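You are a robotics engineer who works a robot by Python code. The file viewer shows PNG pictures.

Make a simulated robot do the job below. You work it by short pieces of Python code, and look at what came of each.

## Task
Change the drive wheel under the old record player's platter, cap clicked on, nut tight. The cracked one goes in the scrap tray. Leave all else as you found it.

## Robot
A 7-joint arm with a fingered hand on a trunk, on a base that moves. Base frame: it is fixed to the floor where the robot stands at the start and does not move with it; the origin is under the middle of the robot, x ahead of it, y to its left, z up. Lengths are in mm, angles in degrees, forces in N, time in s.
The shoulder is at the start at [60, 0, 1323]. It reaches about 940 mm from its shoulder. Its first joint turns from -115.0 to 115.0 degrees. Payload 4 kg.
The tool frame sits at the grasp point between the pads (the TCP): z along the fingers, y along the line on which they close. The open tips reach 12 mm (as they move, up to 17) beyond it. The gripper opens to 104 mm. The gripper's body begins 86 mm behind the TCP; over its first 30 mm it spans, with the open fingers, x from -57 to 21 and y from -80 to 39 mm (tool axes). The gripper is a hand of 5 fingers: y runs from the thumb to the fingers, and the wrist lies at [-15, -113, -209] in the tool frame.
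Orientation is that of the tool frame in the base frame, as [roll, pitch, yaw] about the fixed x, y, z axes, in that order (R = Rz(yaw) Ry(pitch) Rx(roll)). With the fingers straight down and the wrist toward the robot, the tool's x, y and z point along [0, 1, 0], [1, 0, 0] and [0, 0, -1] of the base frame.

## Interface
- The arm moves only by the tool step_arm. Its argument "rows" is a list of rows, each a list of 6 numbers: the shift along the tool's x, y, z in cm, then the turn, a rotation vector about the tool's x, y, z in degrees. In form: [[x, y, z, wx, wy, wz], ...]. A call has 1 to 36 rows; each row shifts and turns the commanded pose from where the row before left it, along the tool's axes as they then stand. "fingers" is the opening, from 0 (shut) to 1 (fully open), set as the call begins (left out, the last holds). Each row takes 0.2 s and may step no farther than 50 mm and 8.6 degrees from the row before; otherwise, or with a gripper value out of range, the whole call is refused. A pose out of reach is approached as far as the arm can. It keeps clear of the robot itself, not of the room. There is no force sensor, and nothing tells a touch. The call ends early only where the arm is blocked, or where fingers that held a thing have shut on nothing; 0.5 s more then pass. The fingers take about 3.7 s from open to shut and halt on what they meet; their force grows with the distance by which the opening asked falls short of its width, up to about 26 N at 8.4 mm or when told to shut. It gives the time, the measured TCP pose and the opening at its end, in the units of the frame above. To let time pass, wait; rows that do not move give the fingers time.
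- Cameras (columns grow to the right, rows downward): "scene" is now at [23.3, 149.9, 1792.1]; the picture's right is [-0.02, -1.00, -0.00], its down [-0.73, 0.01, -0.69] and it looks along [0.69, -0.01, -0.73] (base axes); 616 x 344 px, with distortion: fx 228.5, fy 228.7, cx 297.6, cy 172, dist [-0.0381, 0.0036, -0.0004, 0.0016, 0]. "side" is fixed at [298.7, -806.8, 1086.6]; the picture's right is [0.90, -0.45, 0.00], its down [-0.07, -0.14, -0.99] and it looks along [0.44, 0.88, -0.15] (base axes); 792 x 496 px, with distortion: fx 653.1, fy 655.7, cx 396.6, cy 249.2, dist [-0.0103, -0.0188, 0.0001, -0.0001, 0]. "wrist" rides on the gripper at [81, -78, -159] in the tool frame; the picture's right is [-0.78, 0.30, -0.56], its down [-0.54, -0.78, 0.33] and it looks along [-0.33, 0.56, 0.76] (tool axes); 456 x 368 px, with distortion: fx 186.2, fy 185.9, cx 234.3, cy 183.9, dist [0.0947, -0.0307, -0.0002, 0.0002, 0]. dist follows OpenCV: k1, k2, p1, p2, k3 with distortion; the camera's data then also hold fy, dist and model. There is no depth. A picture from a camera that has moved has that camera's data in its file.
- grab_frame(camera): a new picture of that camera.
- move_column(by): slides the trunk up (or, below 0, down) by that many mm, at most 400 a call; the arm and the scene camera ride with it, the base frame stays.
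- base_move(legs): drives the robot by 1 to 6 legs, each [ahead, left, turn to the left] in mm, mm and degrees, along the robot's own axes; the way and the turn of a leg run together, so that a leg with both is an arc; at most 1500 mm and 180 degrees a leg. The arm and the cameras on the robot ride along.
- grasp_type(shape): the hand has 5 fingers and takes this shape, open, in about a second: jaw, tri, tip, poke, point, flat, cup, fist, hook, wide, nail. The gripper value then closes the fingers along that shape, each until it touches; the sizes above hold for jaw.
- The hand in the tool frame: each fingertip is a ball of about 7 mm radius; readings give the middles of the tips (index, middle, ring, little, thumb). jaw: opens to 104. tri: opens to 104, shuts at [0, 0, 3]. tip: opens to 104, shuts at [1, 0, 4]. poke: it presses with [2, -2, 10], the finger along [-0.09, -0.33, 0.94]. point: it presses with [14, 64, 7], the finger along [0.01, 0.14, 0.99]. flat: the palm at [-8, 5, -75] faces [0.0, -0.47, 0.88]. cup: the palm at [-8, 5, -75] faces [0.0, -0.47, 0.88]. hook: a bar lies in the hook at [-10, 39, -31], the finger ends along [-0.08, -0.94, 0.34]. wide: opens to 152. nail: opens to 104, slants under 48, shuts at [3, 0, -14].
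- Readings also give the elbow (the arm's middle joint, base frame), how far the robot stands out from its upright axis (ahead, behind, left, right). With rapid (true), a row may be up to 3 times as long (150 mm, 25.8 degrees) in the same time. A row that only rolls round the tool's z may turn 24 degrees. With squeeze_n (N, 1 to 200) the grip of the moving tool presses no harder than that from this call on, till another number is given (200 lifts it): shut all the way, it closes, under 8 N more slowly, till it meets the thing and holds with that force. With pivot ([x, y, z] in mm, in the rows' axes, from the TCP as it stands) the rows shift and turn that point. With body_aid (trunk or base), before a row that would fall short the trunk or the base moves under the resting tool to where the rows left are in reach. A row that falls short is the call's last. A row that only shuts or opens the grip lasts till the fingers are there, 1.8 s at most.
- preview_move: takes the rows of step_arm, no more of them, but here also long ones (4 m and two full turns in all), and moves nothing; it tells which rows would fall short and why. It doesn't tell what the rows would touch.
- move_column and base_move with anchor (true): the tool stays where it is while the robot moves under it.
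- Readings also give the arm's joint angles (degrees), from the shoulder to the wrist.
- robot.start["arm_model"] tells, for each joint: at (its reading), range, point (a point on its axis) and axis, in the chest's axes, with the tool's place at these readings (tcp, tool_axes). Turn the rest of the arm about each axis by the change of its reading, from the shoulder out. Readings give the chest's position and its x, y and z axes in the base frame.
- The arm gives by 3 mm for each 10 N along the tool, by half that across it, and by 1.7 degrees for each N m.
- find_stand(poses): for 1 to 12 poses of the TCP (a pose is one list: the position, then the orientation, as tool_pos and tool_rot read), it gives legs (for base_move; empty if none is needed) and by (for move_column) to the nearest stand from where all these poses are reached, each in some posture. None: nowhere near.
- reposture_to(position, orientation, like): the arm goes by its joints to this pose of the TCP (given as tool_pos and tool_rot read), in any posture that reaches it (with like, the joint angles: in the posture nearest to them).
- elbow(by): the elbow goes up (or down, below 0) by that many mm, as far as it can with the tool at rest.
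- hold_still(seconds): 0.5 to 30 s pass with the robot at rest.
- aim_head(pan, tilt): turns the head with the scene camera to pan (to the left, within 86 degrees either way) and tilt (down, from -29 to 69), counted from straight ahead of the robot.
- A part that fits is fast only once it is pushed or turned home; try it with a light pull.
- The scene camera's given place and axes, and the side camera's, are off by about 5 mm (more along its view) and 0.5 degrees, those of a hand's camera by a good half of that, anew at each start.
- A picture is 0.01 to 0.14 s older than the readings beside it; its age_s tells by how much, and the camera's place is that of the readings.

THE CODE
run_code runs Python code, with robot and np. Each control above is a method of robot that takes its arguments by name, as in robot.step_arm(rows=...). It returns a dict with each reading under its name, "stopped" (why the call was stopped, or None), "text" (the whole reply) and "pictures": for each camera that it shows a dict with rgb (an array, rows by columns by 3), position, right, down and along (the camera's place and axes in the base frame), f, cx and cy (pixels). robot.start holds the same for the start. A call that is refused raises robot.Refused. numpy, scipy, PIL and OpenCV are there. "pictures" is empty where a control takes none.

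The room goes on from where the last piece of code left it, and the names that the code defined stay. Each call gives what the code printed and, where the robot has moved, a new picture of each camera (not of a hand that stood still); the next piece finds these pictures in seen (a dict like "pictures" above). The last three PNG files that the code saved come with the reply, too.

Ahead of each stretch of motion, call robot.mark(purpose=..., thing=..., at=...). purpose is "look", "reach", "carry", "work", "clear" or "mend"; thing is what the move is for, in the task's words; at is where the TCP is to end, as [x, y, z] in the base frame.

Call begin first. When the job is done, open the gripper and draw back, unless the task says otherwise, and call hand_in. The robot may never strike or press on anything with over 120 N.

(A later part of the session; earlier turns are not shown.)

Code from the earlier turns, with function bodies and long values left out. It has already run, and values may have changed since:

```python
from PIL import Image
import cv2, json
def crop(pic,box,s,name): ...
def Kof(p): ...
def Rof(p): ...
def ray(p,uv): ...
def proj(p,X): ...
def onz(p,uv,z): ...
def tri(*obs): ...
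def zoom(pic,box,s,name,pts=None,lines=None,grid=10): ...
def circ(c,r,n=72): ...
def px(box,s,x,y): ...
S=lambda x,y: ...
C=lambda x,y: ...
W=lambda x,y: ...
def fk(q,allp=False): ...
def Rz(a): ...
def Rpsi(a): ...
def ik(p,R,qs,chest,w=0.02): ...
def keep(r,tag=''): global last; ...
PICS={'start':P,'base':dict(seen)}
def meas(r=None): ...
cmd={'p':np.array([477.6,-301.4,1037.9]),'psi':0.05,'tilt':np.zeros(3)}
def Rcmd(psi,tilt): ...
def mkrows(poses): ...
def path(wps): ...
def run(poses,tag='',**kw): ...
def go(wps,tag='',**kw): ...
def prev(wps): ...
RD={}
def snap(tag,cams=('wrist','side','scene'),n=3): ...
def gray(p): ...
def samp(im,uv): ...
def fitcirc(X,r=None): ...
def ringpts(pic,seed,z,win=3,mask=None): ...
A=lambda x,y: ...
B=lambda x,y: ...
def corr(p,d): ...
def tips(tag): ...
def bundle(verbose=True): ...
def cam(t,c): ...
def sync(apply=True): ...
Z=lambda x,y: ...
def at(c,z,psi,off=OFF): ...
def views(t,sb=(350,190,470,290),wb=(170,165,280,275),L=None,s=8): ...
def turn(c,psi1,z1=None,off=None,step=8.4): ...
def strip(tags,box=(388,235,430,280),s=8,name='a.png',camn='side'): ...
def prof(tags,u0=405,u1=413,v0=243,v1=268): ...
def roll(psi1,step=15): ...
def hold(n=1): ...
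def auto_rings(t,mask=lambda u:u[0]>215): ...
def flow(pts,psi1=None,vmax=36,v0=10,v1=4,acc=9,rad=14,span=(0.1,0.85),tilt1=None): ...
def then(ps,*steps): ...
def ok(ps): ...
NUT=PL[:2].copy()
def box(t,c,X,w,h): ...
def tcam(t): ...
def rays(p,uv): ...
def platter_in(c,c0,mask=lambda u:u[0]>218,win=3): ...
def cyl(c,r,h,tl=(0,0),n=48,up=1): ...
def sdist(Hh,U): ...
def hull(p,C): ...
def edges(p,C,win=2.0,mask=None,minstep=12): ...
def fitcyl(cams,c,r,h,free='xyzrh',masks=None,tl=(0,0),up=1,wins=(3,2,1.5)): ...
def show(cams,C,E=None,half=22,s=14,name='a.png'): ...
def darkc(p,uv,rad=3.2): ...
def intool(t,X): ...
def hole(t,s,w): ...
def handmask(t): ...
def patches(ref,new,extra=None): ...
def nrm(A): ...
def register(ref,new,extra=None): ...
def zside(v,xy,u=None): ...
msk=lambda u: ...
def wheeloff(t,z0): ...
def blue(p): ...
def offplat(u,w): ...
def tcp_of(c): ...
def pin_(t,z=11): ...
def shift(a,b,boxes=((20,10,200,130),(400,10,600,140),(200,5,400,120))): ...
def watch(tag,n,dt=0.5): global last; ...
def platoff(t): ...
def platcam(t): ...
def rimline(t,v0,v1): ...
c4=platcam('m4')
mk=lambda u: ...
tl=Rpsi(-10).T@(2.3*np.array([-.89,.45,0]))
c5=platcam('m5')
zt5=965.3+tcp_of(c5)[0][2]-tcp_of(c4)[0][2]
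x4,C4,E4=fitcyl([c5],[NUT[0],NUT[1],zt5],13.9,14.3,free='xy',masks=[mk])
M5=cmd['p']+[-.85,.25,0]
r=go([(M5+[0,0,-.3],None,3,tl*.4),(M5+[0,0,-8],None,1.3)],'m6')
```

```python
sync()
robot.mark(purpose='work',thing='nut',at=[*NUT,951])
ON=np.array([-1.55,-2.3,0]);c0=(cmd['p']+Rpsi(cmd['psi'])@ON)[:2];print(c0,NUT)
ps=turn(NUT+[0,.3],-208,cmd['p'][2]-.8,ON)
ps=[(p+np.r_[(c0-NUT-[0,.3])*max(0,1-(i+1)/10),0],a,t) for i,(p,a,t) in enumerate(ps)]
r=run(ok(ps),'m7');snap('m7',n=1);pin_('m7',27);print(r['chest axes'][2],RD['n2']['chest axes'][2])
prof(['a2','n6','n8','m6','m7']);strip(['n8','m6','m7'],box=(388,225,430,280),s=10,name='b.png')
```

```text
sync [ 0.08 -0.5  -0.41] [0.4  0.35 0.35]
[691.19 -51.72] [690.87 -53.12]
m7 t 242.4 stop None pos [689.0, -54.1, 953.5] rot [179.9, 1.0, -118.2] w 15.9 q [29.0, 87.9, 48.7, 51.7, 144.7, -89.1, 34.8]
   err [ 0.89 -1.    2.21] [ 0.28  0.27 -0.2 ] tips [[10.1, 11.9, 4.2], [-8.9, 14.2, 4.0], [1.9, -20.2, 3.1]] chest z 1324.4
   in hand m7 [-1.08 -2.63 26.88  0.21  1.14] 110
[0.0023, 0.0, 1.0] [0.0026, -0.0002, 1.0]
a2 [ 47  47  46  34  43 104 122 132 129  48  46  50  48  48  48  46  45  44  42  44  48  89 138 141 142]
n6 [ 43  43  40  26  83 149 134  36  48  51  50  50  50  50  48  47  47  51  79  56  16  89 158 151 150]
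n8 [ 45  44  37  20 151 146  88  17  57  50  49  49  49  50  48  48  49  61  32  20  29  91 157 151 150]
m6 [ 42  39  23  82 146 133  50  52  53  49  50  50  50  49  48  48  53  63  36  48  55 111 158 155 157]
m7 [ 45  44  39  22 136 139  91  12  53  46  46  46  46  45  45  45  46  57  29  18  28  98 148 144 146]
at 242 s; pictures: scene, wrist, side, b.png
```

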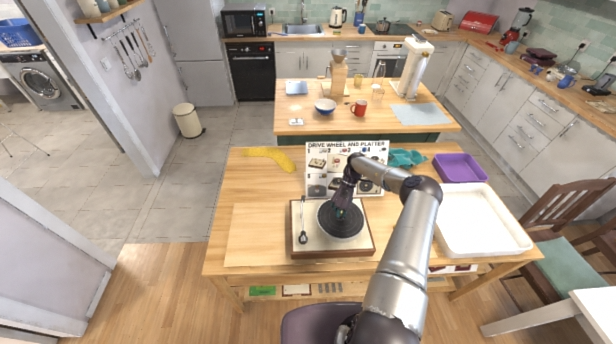

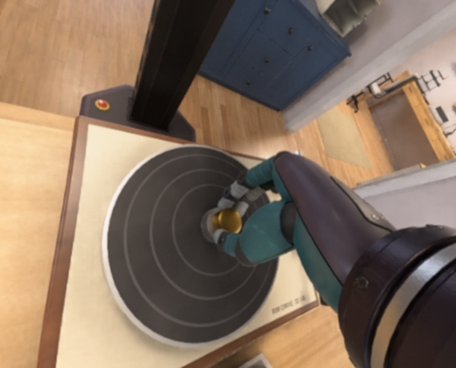

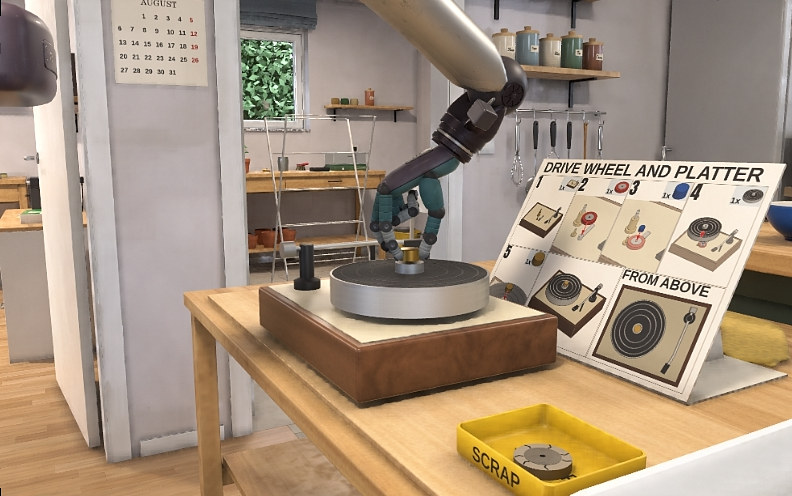

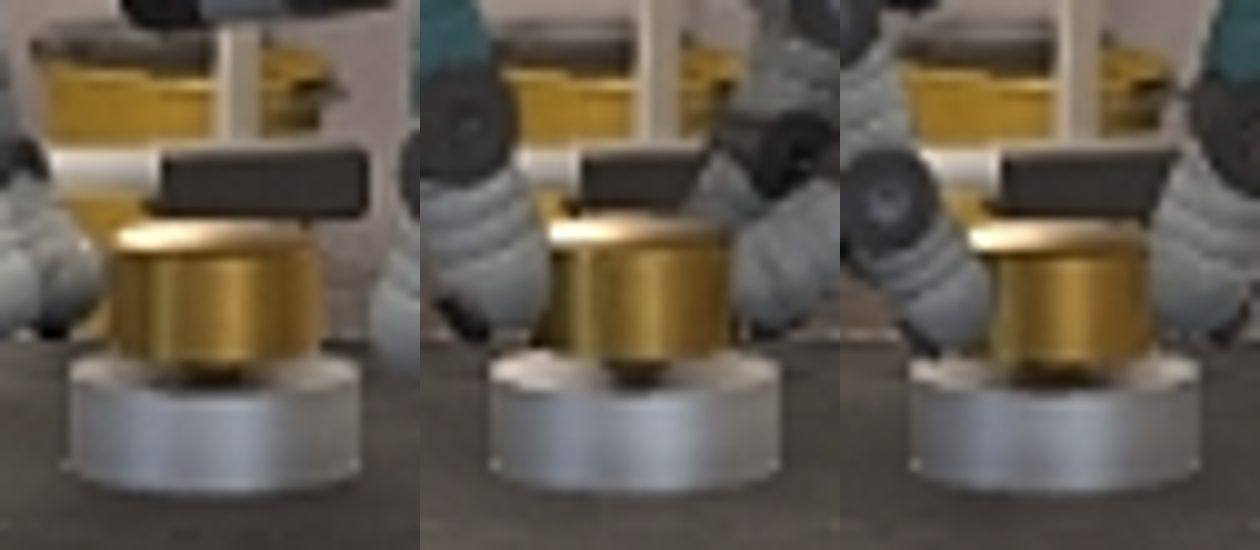

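```python
r=run(ok(turn(NUT+[0,.3],-330,cmd['p'][2]-.3,ON)),'m8');snap('m8',n=1);pin_('m8',27)
def rewind(psi,z,tag):
    robot.mark(purpose='reach',thing='nut',at=[*NUT,z])
    r=run(hold(),tag+'a',fingers=0.46,squeeze_n=200);sync()
    T=at(NUT+[0,.3],z,psi);p0=cmd['psi']+8;n=int(np.ceil((psi-p0)/15))
    ps=[(T,p0+(psi-p0)*i/n,np.zeros(3)) for i in range(n+1)]
    r=run(ok(ps),tag);snap(tag,n=1);pin_(tag,26);assert r['stopped'] is None
rewind(110,952.2,'m9')
robot.mark(purpose='work',thing='nut',at=[*NUT,950.5])
r=run(ok(hold(2)+turn(NUT+[0,.3],-110,951.4)),'m10',fingers=0.0);snap('m10',n=1);pin_('m10',26);assert r['stopped'] is None
r=run(ok(turn(NUT+[0,.3],-330,950.6)),'m11');snap('m11',n=1);pin_('m11',26)
prof(['a2','n3','n6','m8','m9','m11']);strip(['m8','m11','n3'],box=(388,225,430,280),s=10,name='b.png')
```

```text
m8 t 246.1 stop None pos [692.2, -50.5, 951.7] rot [-179.7, 0.7, 120.0] w 15.9 q [42.7, 68.6, 33.5, 99.1, 147.5, 2.7, 148.1]
   err [ 0.11 -0.18  0.71] [ 0.14  0.12 -0.  ] tips [[10.1, 11.9, 4.2], [-7.4, 14.4, 3.5], [-0.1, -19.6, 2.8]] chest z 1324.6
   in hand m8 [-0.73 -1.55 26.83 -0.3   0.87] 111
m9a t 247.8 stop None pos [692.2, -50.7, 952.1] rot [-179.5, 0.7, 120.0] w 48.8 q [42.4, 68.4, 33.2, 99.0, 147.7, 2.6, 148.2]
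   err [ 0.11 -0.38  1.11] [ 0.04  0.29 -0.01] tips [[8.7, 31.2, 3.9], [-8.6, 31.0, 3.8], [1.0, -31.7, 3.7]] chest z 1323.9
sync [-0.33 -0.59  1.3 ] [0.2  0.44 0.36]
m9 t 254.7 stop None pos [690.5, -55.0, 952.9] rot [180.0, -0.1, -159.9] w 48.8 q [35.1, 80.4, 37.1, 63.5, -9.5, 65.7, -123.2]
   err [-0.18 -1.26  0.7 ] [-0.03  0.09  0.1 ] tips [[8.7, 31.2, 3.9], [-8.6, 31.0, 3.8], [1.0, -31.7, 3.7]] chest z 1324.2
   in hand m9 [-1.32  1.07 26.78  0.2  -0.05] 108
m10 t 262.3 stop None pos [692.6, -50.9, 952.7] rot [179.9, 0.0, -20.1] w 18.0 q [24.6, 84.8, 53.3, 76.0, 91.3, -90.5, -20.5]
   err [0.98 1.34 1.3 ] [-0.09  0.03 -0.1 ] tips [[8.7, 15.5, 2.5], [-9.3, 16.7, 4.3], [0.9, -17.0, 2.9]] chest z 1324.7
   in hand m10 [-1.03  0.05 26.05  0.13  0.16] 108
m11 t 268.4 stop None pos [690.3, -52.6, 950.5] rot [-179.9, -0.4, 120.0] w 18.4 q [44.5, 69.7, 34.8, 98.7, 140.9, 1.6, 153.6]
   err [ 0.37  0.18 -0.1 ] [0.3  0.29 0.  ] tips [[8.0, 15.7, 3.4], [-10.5, 15.8, 3.1], [1.5, -17.3, 3.1]] chest z 1325.5
   in hand m11 [-1.06  0.75 25.29 -0.03 -0.25] 108
a2 [ 47  47  46  34  43 104 122 132 129  48  46  50  48  48  48  46  45  44  42  44  48  89 138 141 142]
n3 [ 88  84  86  97  80  95 104  92  43  62  70  66  63  60  56  51  45  43  46  53   2  84 150 143 143]
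n6 [ 43  43  40  26  83 149 134  36  48  51  50  50  50  50  48  47  47  51  79  56  16  89 158 151 150]
m8 [ 92  87  87  85  77  75  59  24  66  64  60  58  58  58  52  44  41  47  42  17  14  95 148 143 146]
m9 [ 45  44  41  27  93 145 126  24  49  48  46  47  46  46  46  45  45  52  46  16  14  94 146 142 146]
m11 [ 88  83  80  87  72  91 110 118  36  43  57  52  53  52  49  46  43  42  44  55  14  94 149 145 145]
at 268 s; pictures: scene, wrist, side, b.png
```

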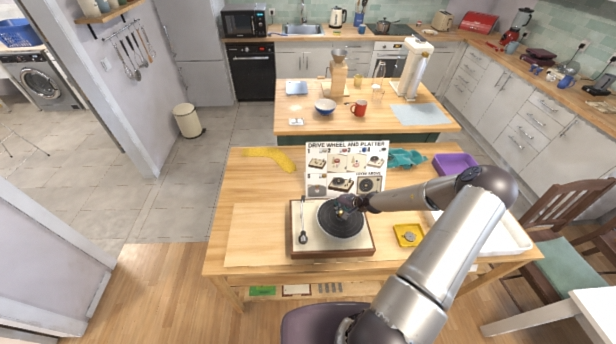

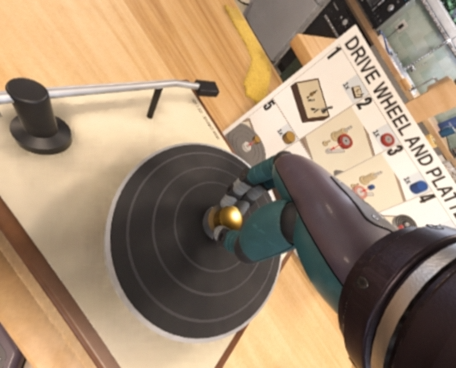

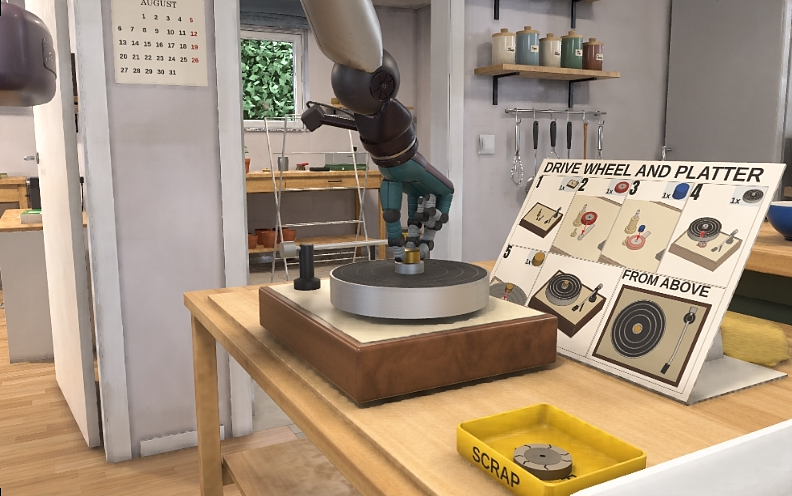

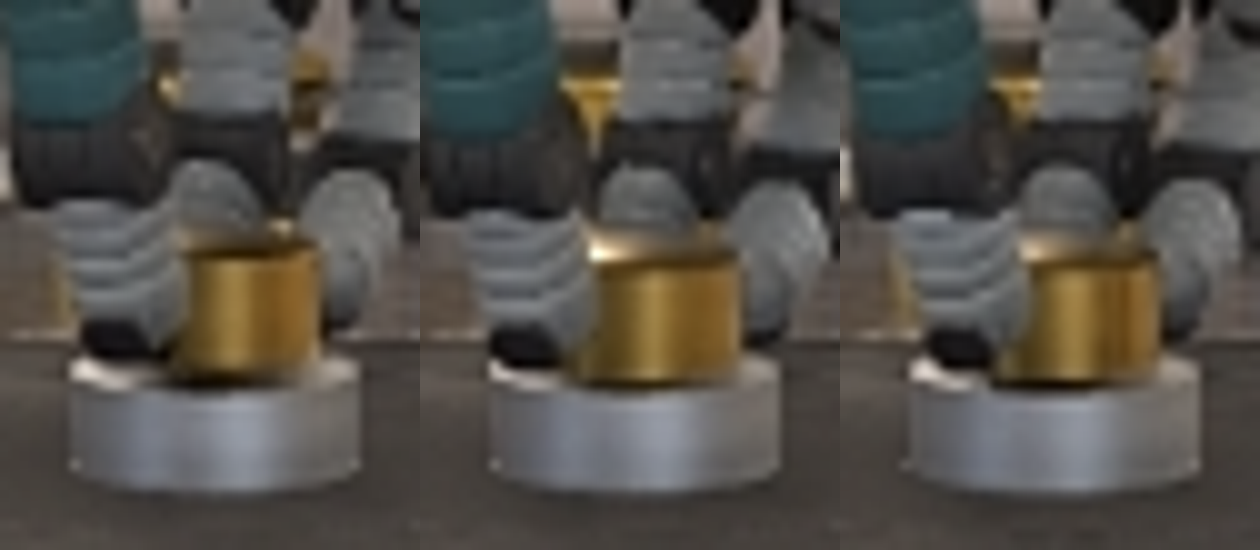

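```python
rewind(100,950.2,'m12')
robot.mark(purpose='work',thing='nut',at=[*NUT,949.3])
r=run(ok(hold(2)+turn(NUT+[0,.3],-110,949.6)),'m13',fingers=0.0);snap('m13',n=1);pin_('m13',25);assert r['stopped'] is None
r=run(ok(turn(NUT+[0,.3],-208,949.3)),'m14');snap('m14',n=1);pin_('m14',25)
prof(['a2','n2','m12','m13','m14']);strip(['a2','n2','m14'],box=(388,225,430,280),s=10,name='b.png')
```

```text
m12a t 270.0 stop None pos [690.3, -53.8, 952.4] rot [-179.9, -0.1, 120.1] w 48.5 q [44.4, 69.6, 34.8, 98.7, 140.9, 1.5, 153.5]
   err [ 0.37 -1.02  1.8 ] [0.04 0.14 0.1 ] tips [[8.0, 30.8, 3.5], [-9.1, 31.3, 4.6], [-0.6, -31.4, 3.5]] chest z 1325.5
sync [-0.07  0.55  1.56] [0.5  0.3  0.45]
m12 t 276.8 stop None pos [690.6, -53.9, 950.3] rot [180.0, 0.1, -170.3] w 48.5 q [37.4, 78.7, 36.2, 68.4, -5.4, 57.8, -118.1]
   err [ 0.08 -0.21  0.1 ] [ 0.02 -0.1  -0.3 ] tips [[9.3, 31.0, 4.5], [-8.2, 31.7, 4.2], [-0.6, -31.4, 3.5]] chest z 1325.3
   in hand m12 [-1.29  1.18 24.67  0.11 -0.02] 108
m13 t 284.2 stop None pos [691.7, -52.4, 949.8] rot [-179.9, -0.1, -20.4] w 18.8 q [25.0, 85.3, 53.9, 76.0, 90.6, -90.8, -20.4]
   err [ 0.08 -0.16  0.2 ] [ 0.06 -0.13 -0.4 ] tips [[9.1, 15.2, 3.6], [-10.3, 17.6, 2.5], [0.3, -16.5, 1.5]] chest z 1324.7
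   in hand m13 [-1.2  -0.26 23.41  0.01 -0.09] 108
m14 t 287.3 stop None pos [690.5, -54.3, 949.3] rot [179.6, -0.1, -118.3] w 19.4 q [32.4, 96.1, 66.8, 49.4, 126.0, -96.5, 41.1]
   err [-0.84 -0.67  0.  ] [ 0.1  0.4 -0.3] tips [[9.1, 15.2, 3.6], [-8.2, 18.1, 4.2], [-1.0, -17.3, 1.7]] chest z 1323.9
   in hand m14 [-2.09  0.07 23.34  0.48 -0.09] 107
a2 [ 47  47  46  34  43 104 122 132 129  48  46  50  48  48  48  46  45  44  42  44  48  89 138 141 142]
n2 [ 44  45  43  32  43 112 122 143 107  40  51  51  50  48  47  47  46  46  45  51  42  82 143 142 143]
m12 [ 46  46  43  31  45 129 127 140  45  35  51  46  45  45  44  43  42  42  44  53  17  94 145 143 146]
m13 [100 106  96  93  99 107  93  87  75  55  44  36  31  26  37  65  58  57  50  36  42  96 135 136 140]
m14 [ 50  50  49  38  49 106 119 127 121  39  40  51  48  45  44  44  44  44  44  45  50  97 148 150 149]
at 287 s; pictures: scene, wrist, side, b.png
```

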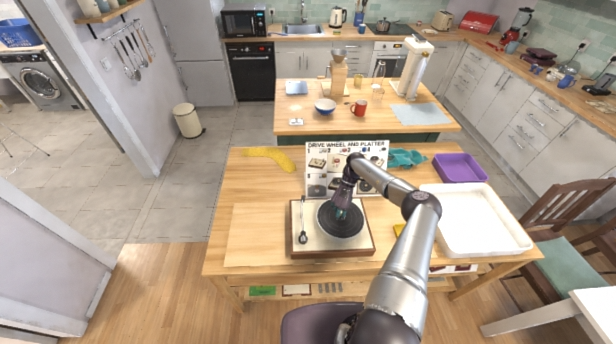

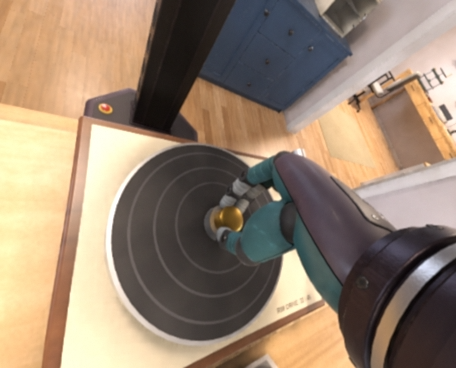

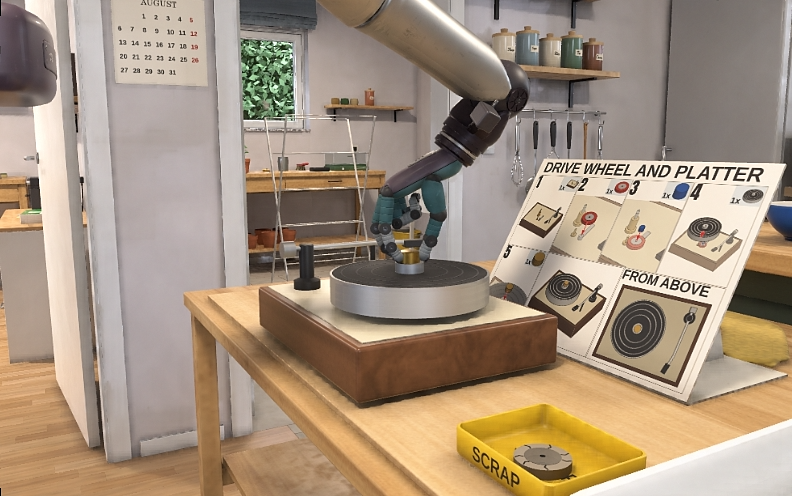

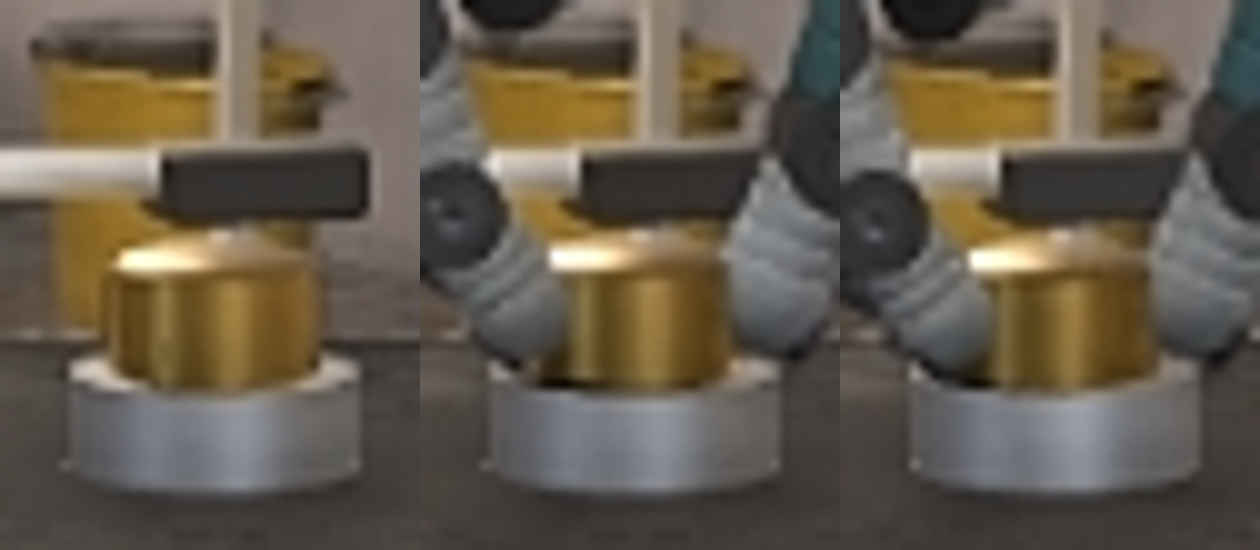

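```python
for i,a in enumerate((-238,-263)):
    r=run(ok(turn(NUT+[0,.3],a,949.3,step=5)),f'm{15+i}');snap(f'm{15+i}',n=1);pin_(f'm{15+i}',24)
    if r['stopped'] or r['width']<14: break
T=[t for t in ('m13','m14','m15','m16') if t in RD]
prof(['a2','a3']+T[1:]);strip(['a2']+T[1:],box=(388,225,430,280),s=8,name='b.png');strip(T,box=(200,185,255,255),s=7,name='c.png',camn='wrist')
```

```text
m15 t 289.2 stop None pos [689.9, -55.5, 948.9] rot [179.7, 0.1, -148.0] w 19.3 q [42.3, 96.2, 68.7, 58.4, 132.0, -82.1, 64.5]
   err [-0.97 -1.74 -0.4 ] [0.31 0.07 0.  ] tips [[9.1, 15.2, 3.6], [-8.9, 17.9, 4.0], [-1.0, -17.3, 1.7]] chest z 1323.9
   in hand m15 [-1.93  0.7  23.11  0.31  0.04] 107
m16 t 290.8 stop None pos [689.8, -54.2, 949.3] rot [179.9, -0.3, -173.1] w 19.0 q [50.7, 95.1, 67.7, 69.2, 133.9, -65.2, 85.0]
   err [-0.67 -0.53  0.  ] [ 0.06  0.31 -0.1 ] tips [[7.8, 15.1, 3.7], [-8.1, 18.1, 4.2], [-1.0, -17.3, 1.7]] chest z 1323.4
   in hand m16 [-2.12  0.8  23.02  0.38 -0.23] 107
a2 [ 47  47  46  34  43 104 122 132 129  48  46  50  48  48  48  46  45  44  42  44  48  89 138 141 142]
a3 [ 45  44  43  31  41 105 118 127 126  47  45  49  47  47  47  46  45  43  43  45  48  85 142 143 143]
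m14 [ 50  50  49  38  49 106 119 127 121  39  40  51  48  45  44  44  44  44  44  45  50  97 148 150 149]
m15 [ 46  45  44  32  43 105 118 131 129  43  43  55  50  49  48  49  49  49  48  50  52 100 157 157 157]
m16 [ 49  52  62  62  87 132 124 129 140  65  61  73  72  68  64  60  56  53  49  46  50  98 156 156 156]
at 291 s; pictures: scene, wrist, side, b.png, c.png
```

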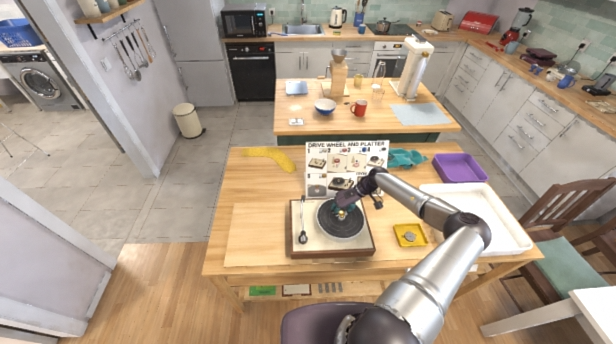

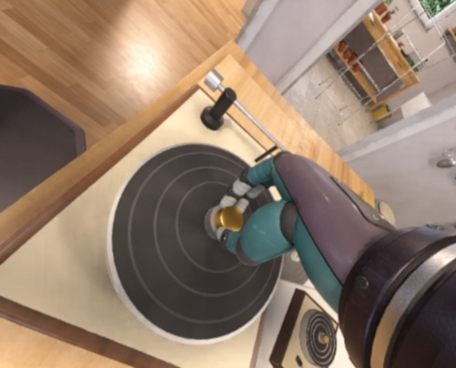

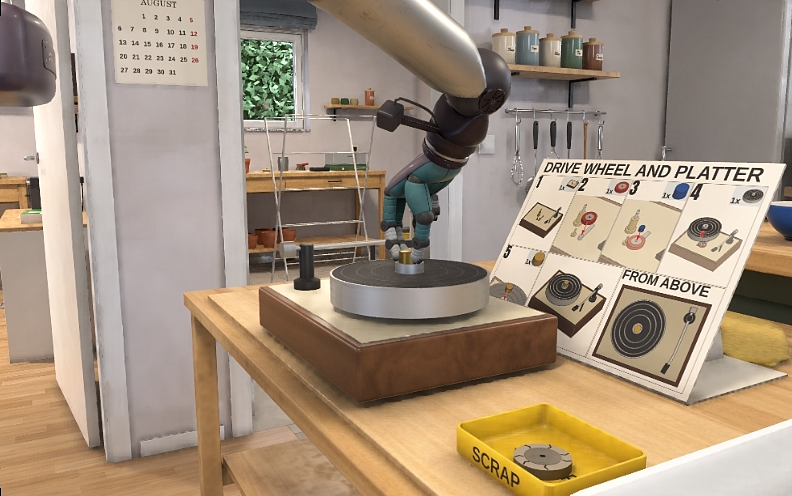

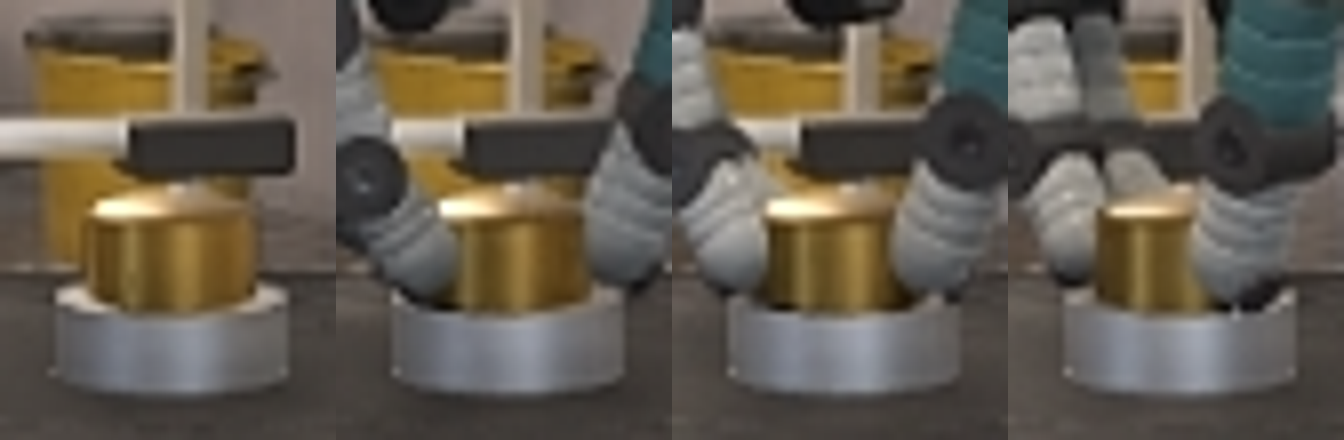

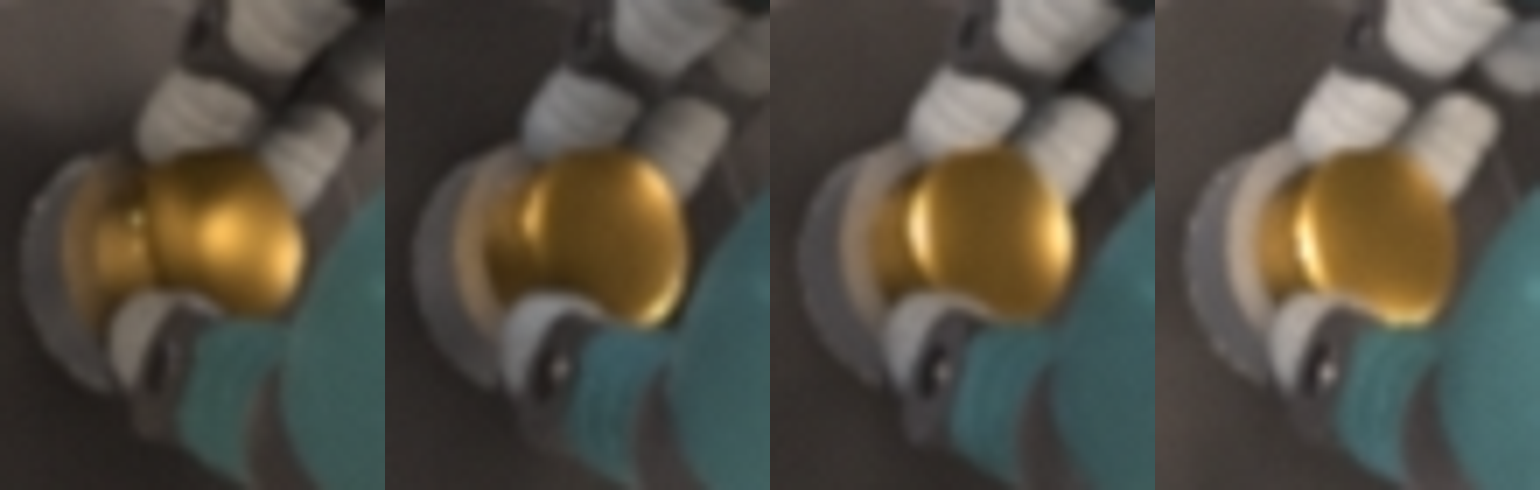

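```python
for i,a in enumerate((-288,-313)):
    r=run(ok(turn(NUT+[0,.3],a,949.3,step=5)),f'm{17+i}');snap(f'm{17+i}',n=1);pin_(f'm{17+i}',24)
    if r['stopped'] or r['width']<14 or abs(r['fingertips'][4][0])>3.5: break
T=[t for t in ('m15','m16','m17','m18') if t in RD]
prof(['a2','n1']+T[1:]);strip(['n1']+T[1:],box=(388,225,430,280),s=8,name='b.png');strip(T,box=(200,185,255,255),s=7,name='c.png',camn='wrist')
```

```text
m17 t 292.5 stop None pos [687.8, -54.3, 948.8] rot [179.7, -0.5, 162.5] w 18.5 q [57.0, 91.7, 63.6, 81.0, 132.9, -45.0, 106.8]
   err [-2.35 -0.88 -0.5 ] [0.44 0.38 0.5 ] tips [[7.8, 15.1, 3.7], [-10.2, 18.3, 3.6], [-4.1, -16.1, 1.7]] chest z 1323.4
   in hand m17 [-3.04  1.46 23.    0.25 -0.42] 104
a2 [ 47  47  46  34  43 104 122 132 129  48  46  50  48  48  48  46  45  44  42  44  48  89 138 141 142]
n1 [ 81  88  88  88  98  89  90  80  73  41  64  70  63  61  58  56  50  44  42  43  44  77 142 141 141]
m16 [ 49  52  62  62  87 132 124 129 140  65  61  73  72  68  64  60  56  53  49  46  50  98 156 156 156]
m17 [ 52  49  44  41  36  32  64 100 116  94  91 108  98 103 107  97  88  64  47  36  35  82 139 136 136]
at 292 s; pictures: scene, wrist, side, b.png, c.png
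```

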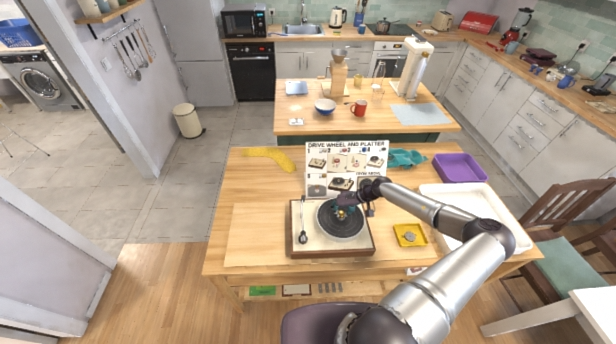

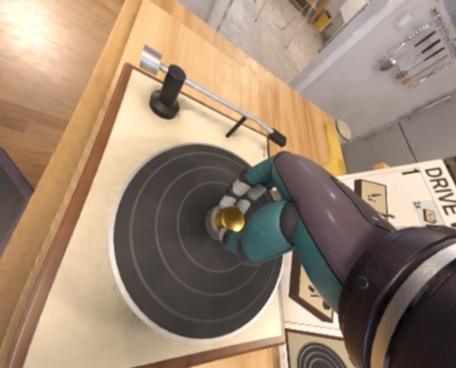

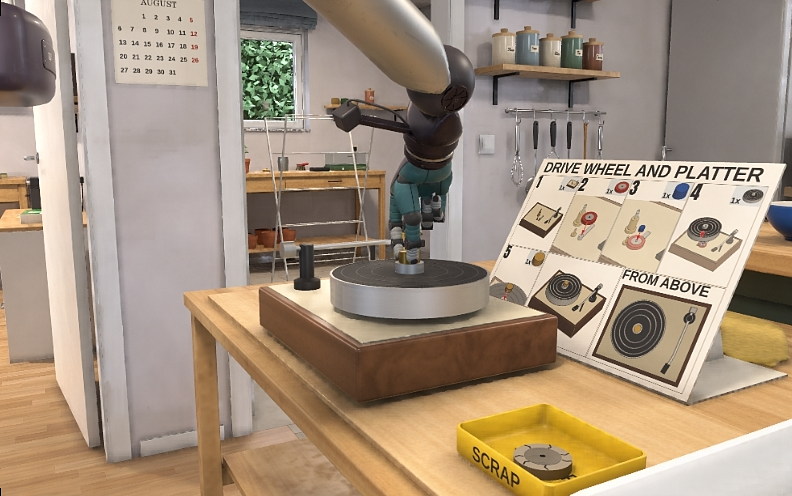

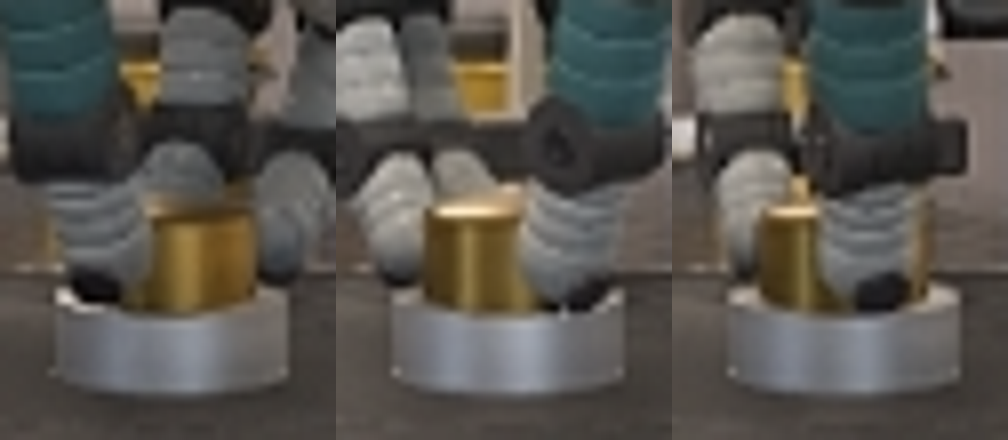

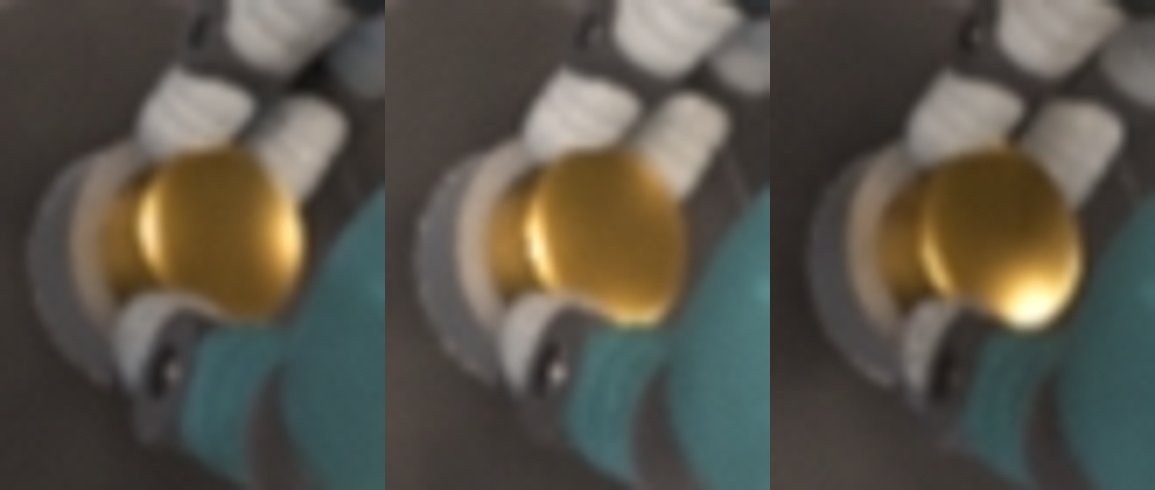

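```python
for i,a in enumerate((-303,-318)):
    r=run(ok(turn(NUT+[0,.3],a,949.3,step=5)),f'm{18+i}');snap(f'm{18+i}',n=1);pin_(f'm{18+i}',24)
    if r['stopped'] or r['width']<14 or abs(r['fingertips'][4][0])>8: break
T=[t for t in ('m16','m17','m18','m19') if t in RD]
prof(['a2','n1']+T[1:]);strip(['n1']+T[1:],box=(388,225,430,280),s=8,name='b.png');strip(T,box=(200,185,255,255),s=7,name='c.png',camn='wrist')
```

```text
m18 t 293.8 stop None pos [688.2, -52.5, 947.9] rot [179.6, -0.5, 147.4] w 18.3 q [58.3, 87.3, 58.3, 88.1, 131.6, -30.4, 122.7]
   err [-1.82  0.71 -1.4 ] [0.61 0.2  0.4 ] tips [[9.1, 14.1, 3.4], [-10.2, 18.3, 3.6], [-4.1, -16.1, 1.7]] chest z 1323.4
   in hand m18 [-3.18  1.54 22.92  0.48 -0.43] 104
m19 t 295.2 stop None pos [692.4, -46.0, 948.9] rot [179.9, -0.2, 132.2] w 11.5 q [53.4, 78.2, 47.7, 94.7, 131.7, -12.4, 142.8]
   err [ 2.46  6.98 -0.4 ] [0.22 0.06 0.2 ] tips [[7.8, 9.9, 1.6], [-7.7, 13.1, 2.9], [13.5, 5.1, -4.5]] chest z 1323.0
   in hand m19 [-4.68 -4.15 23.61  0.14 -0.57] 107
a2 [ 47  47  46  34  43 104 122 132 129  48  46  50  48  48  48  46  45  44  42  44  48  89 138 141 142]
n1 [ 81  88  88  88  98  89  90  80  73  41  64  70  63  61  58  56  50  44  42  43  44  77 142 141 141]
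m17 [ 52  49  44  41  36  32  64 100 116  94  91 108  98 103 107  97  88  64  47  36  35  82 139 136 136]
m18 [ 51  45  40  34  30  63  97  86 102  92  87 117  92  93 115 106  77  51  40  35  28  84 137 132 133]
m19 [ 68  74  75  76  91 115  81  50  50  13  50  57  50  48  47  46  44  44  43  45  52  77 127 130 131]
at 295 s; pictures: scene, wrist, side, b.png, c.png
```

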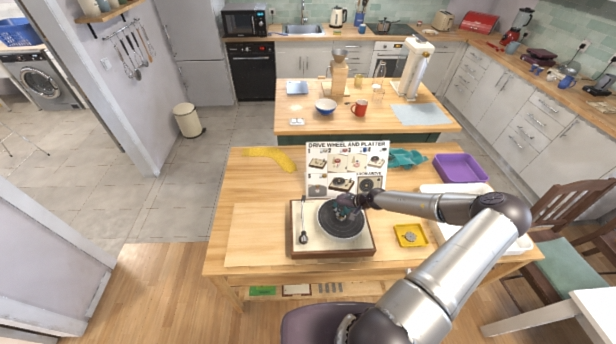

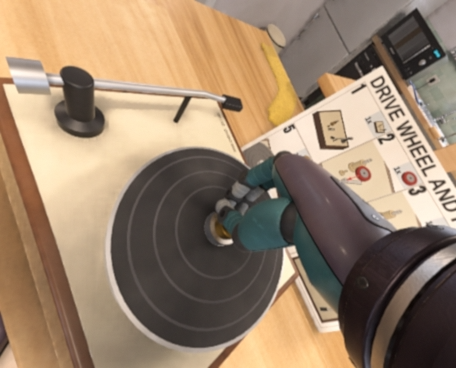

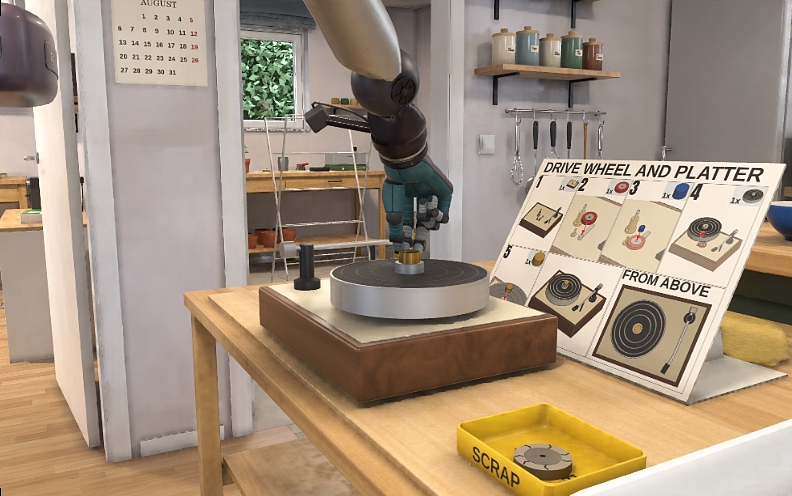

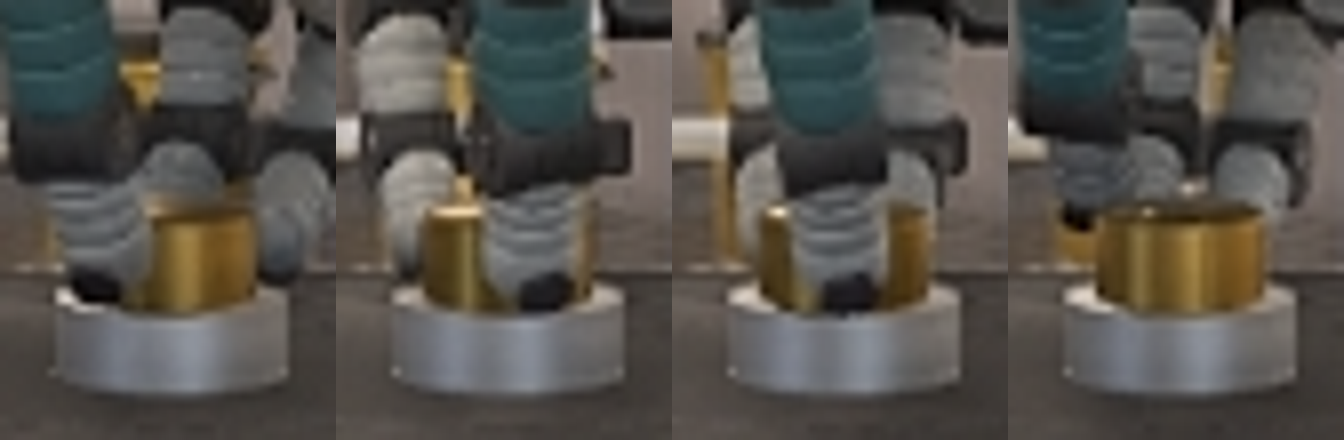

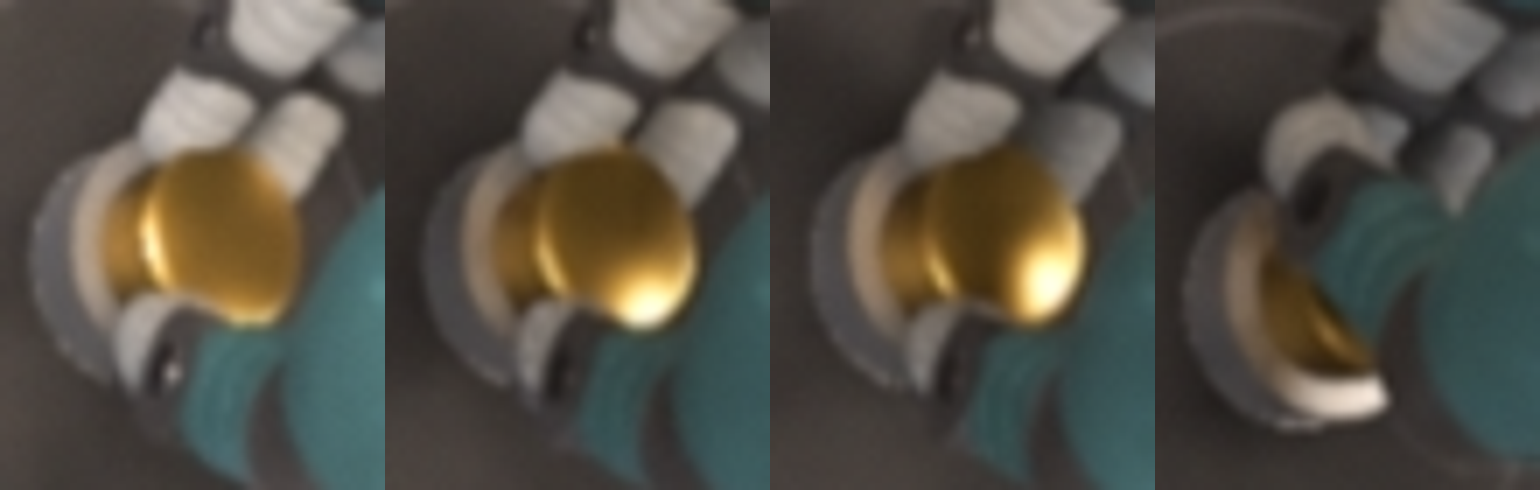

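```python
robot.mark(purpose='clear',thing='nut',at=[*NUT,1000])
r=go([(cmd['p']+[0,0,14],None,7),(cmd['p']+[0,0,50],None,14)],'z0',fingers=1.0);snap('z0',n=1)
prof(['start','a2','a3','z0']);strip(['a2','n2','z0'],box=(388,235,430,280),s=10,name='b.png')
a=PICS['a2']['side']['rgb'].astype(float);b=PICS['z0']['side']['rgb'].astype(float)
Image.fromarray(np.clip(np.abs(a-b)*3,0,255).astype(np.uint8)).crop((180,150,792,496)).resize((1224,692)).save('a.png')
def ecc(a,b,bx):
    x0,y0,x1,y1=bx;A=gray(PICS[a]['side'])[y0:y1,x0:x1].astype(np.float32);B=gray(PICS[b]['side'])[y0:y1,x0:x1].astype(np.float32)
    return cv2.findTransformECC(A,B,np.eye(2,3,dtype=np.float32),cv2.MOTION_TRANSLATION,(3,100,1e-7),None,1)[1][:,2]
for nme,bx in (('tonearm',(290,278,322,294)),('corner',(335,385,385,412)),('hub',(390,262,428,278)),('sheet',(600,270,720,390)),('tray',(455,420,500,470))): print(nme,ecc('start','z0',bx))
```

```text
z0 t 297.0 stop None pos [689.2, -54.8, 1001.0] rot [-179.9, 0.0, 131.8] w 96.7 q [55.7, 72.0, 51.1, 97.8, 133.9, -16.0, 144.1]
   err [-0.74 -1.82  1.7 ] [-0.07  0.07 -0.2 ] tips [[7.8, 53.2, 3.7], [-8.9, 59.4, 4.5], [-0.2, -59.0, 1.6]] chest z 1324.0
start [ 49  49  48  36  44 101 128 145 139  56  48  52  51  51  50  49  48  47  46  47  51  98 158 159 159]
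a2 [ 47  47  46  34  43 104 122 132 129  48  46  50  48  48  48  46  45  44  42  44  48  89 138 141 142]
a3 [ 45  44  43  31  41 105 118 127 126  47  45  49  47  47  47  46  45  43  43  45  48  85 142 143 143]
z0 [ 48  48  46  35  43 105 119 128 129  51  47  50  46  48  47  44  43  42  42  43  49  84 128 130 132]
tonearm [0.05 0.03]
corner [-0.34  0.04]
hub [0.23 0.05]
sheet [-0.01  0.  ]
tray [0.28 0.07]
at 297 s; pictures: scene, wrist, side, b.png, a.png
```

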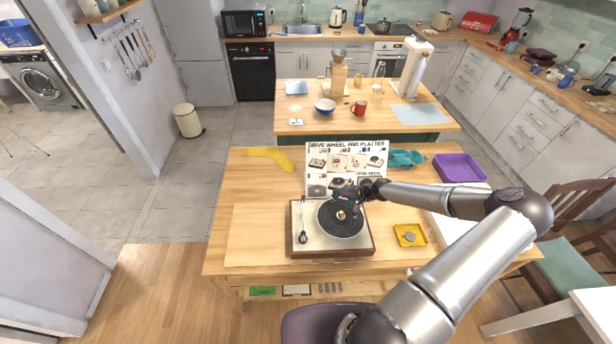

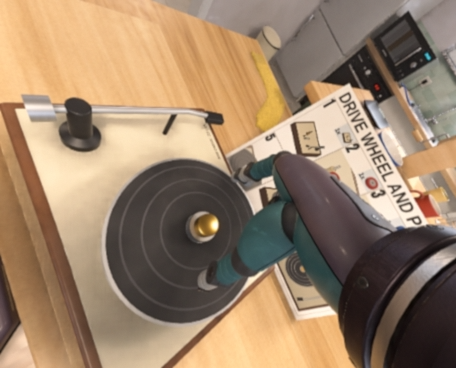

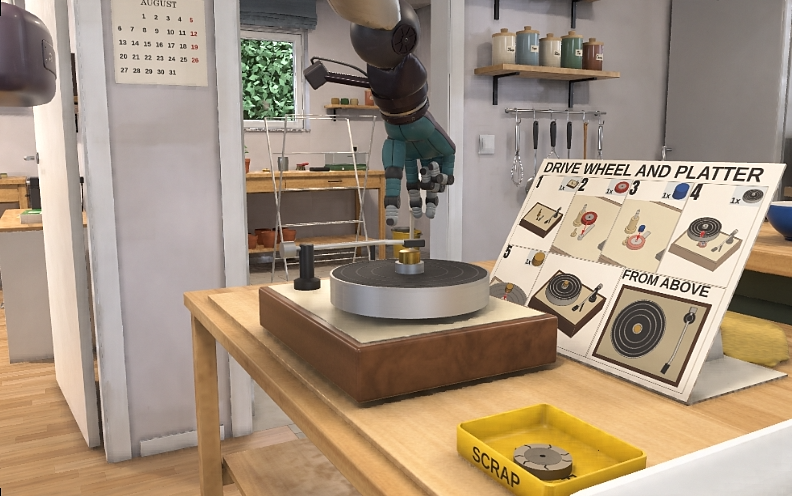

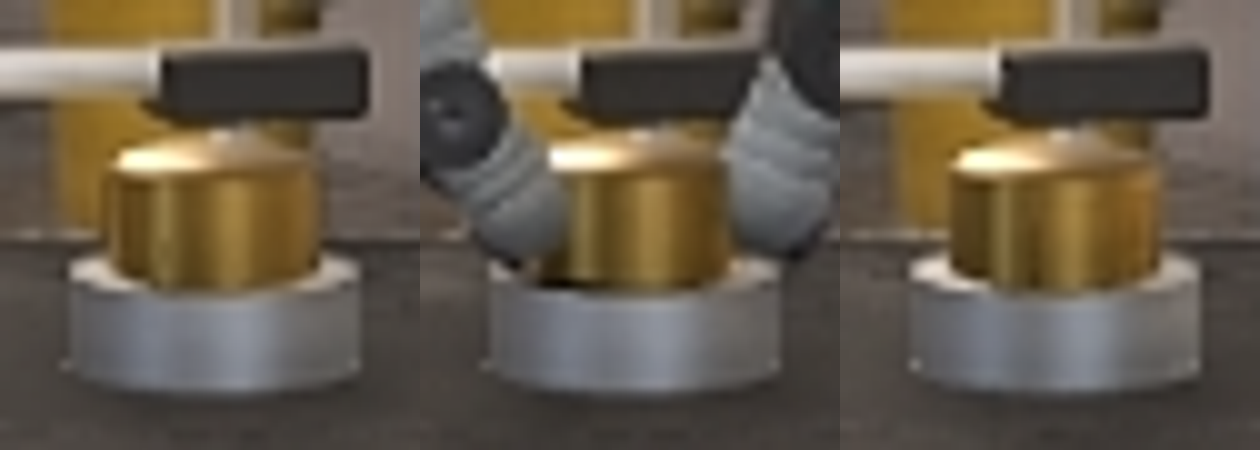

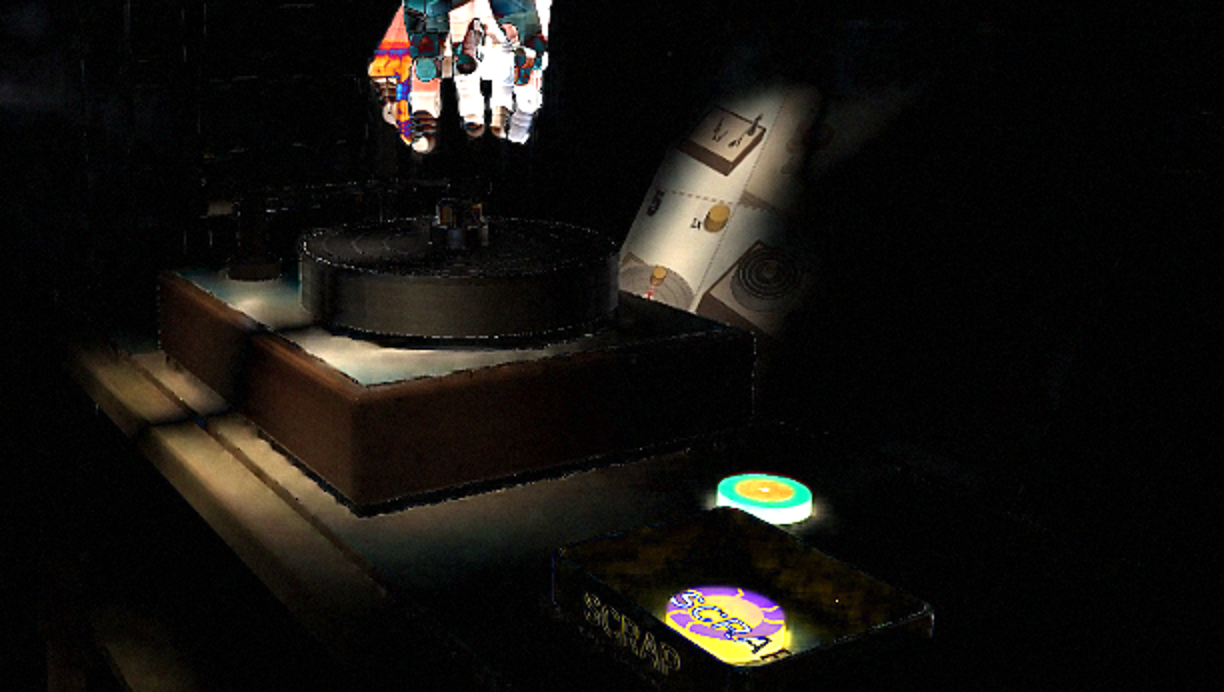

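```python
sync()
robot.mark(purpose='clear',thing='nut',at=[530,-220,1070])
r=run(ok(flow([[670,-70,1040],[530,-220,1070]],v0=10,v1=8,rad=10)),'z1');snap('z1',n=1)
prof(['start','z1']);zoom(cam('z1','side'),(240,220,680,496),3,'a.png',grid=0)
```

```text
sync [ 0.38 -0.69  1.24] [1.22 1.66 0.24]
z1 t 302.9 stop None pos [527.7, -220.3, 1069.6] rot [180.0, 0.0, 131.8] w 96.4 q [98.7, 71.9, 67.8, 109.2, 137.1, -38.7, 119.0]
   err [-2.3 -0.3 -0.4] [ 0.  -0.  -0.2] tips [[9.1, 58.4, 2.8], [-8.9, 59.4, 4.5], [-0.2, -59.0, 1.6]] chest z 1324.3
start [ 49  49  48  36  44 101 128 145 139  56  48  52  51  51  50  49  48  47  46  47  51  98 158 159 159]
z1 [ 48  49  47  36  43 102 123 140 139  58  49  51  49  50  50  48  47  45  45  46  51  95 149 150 150]
at 303 s; pictures: scene, wrist, side, a.png
```

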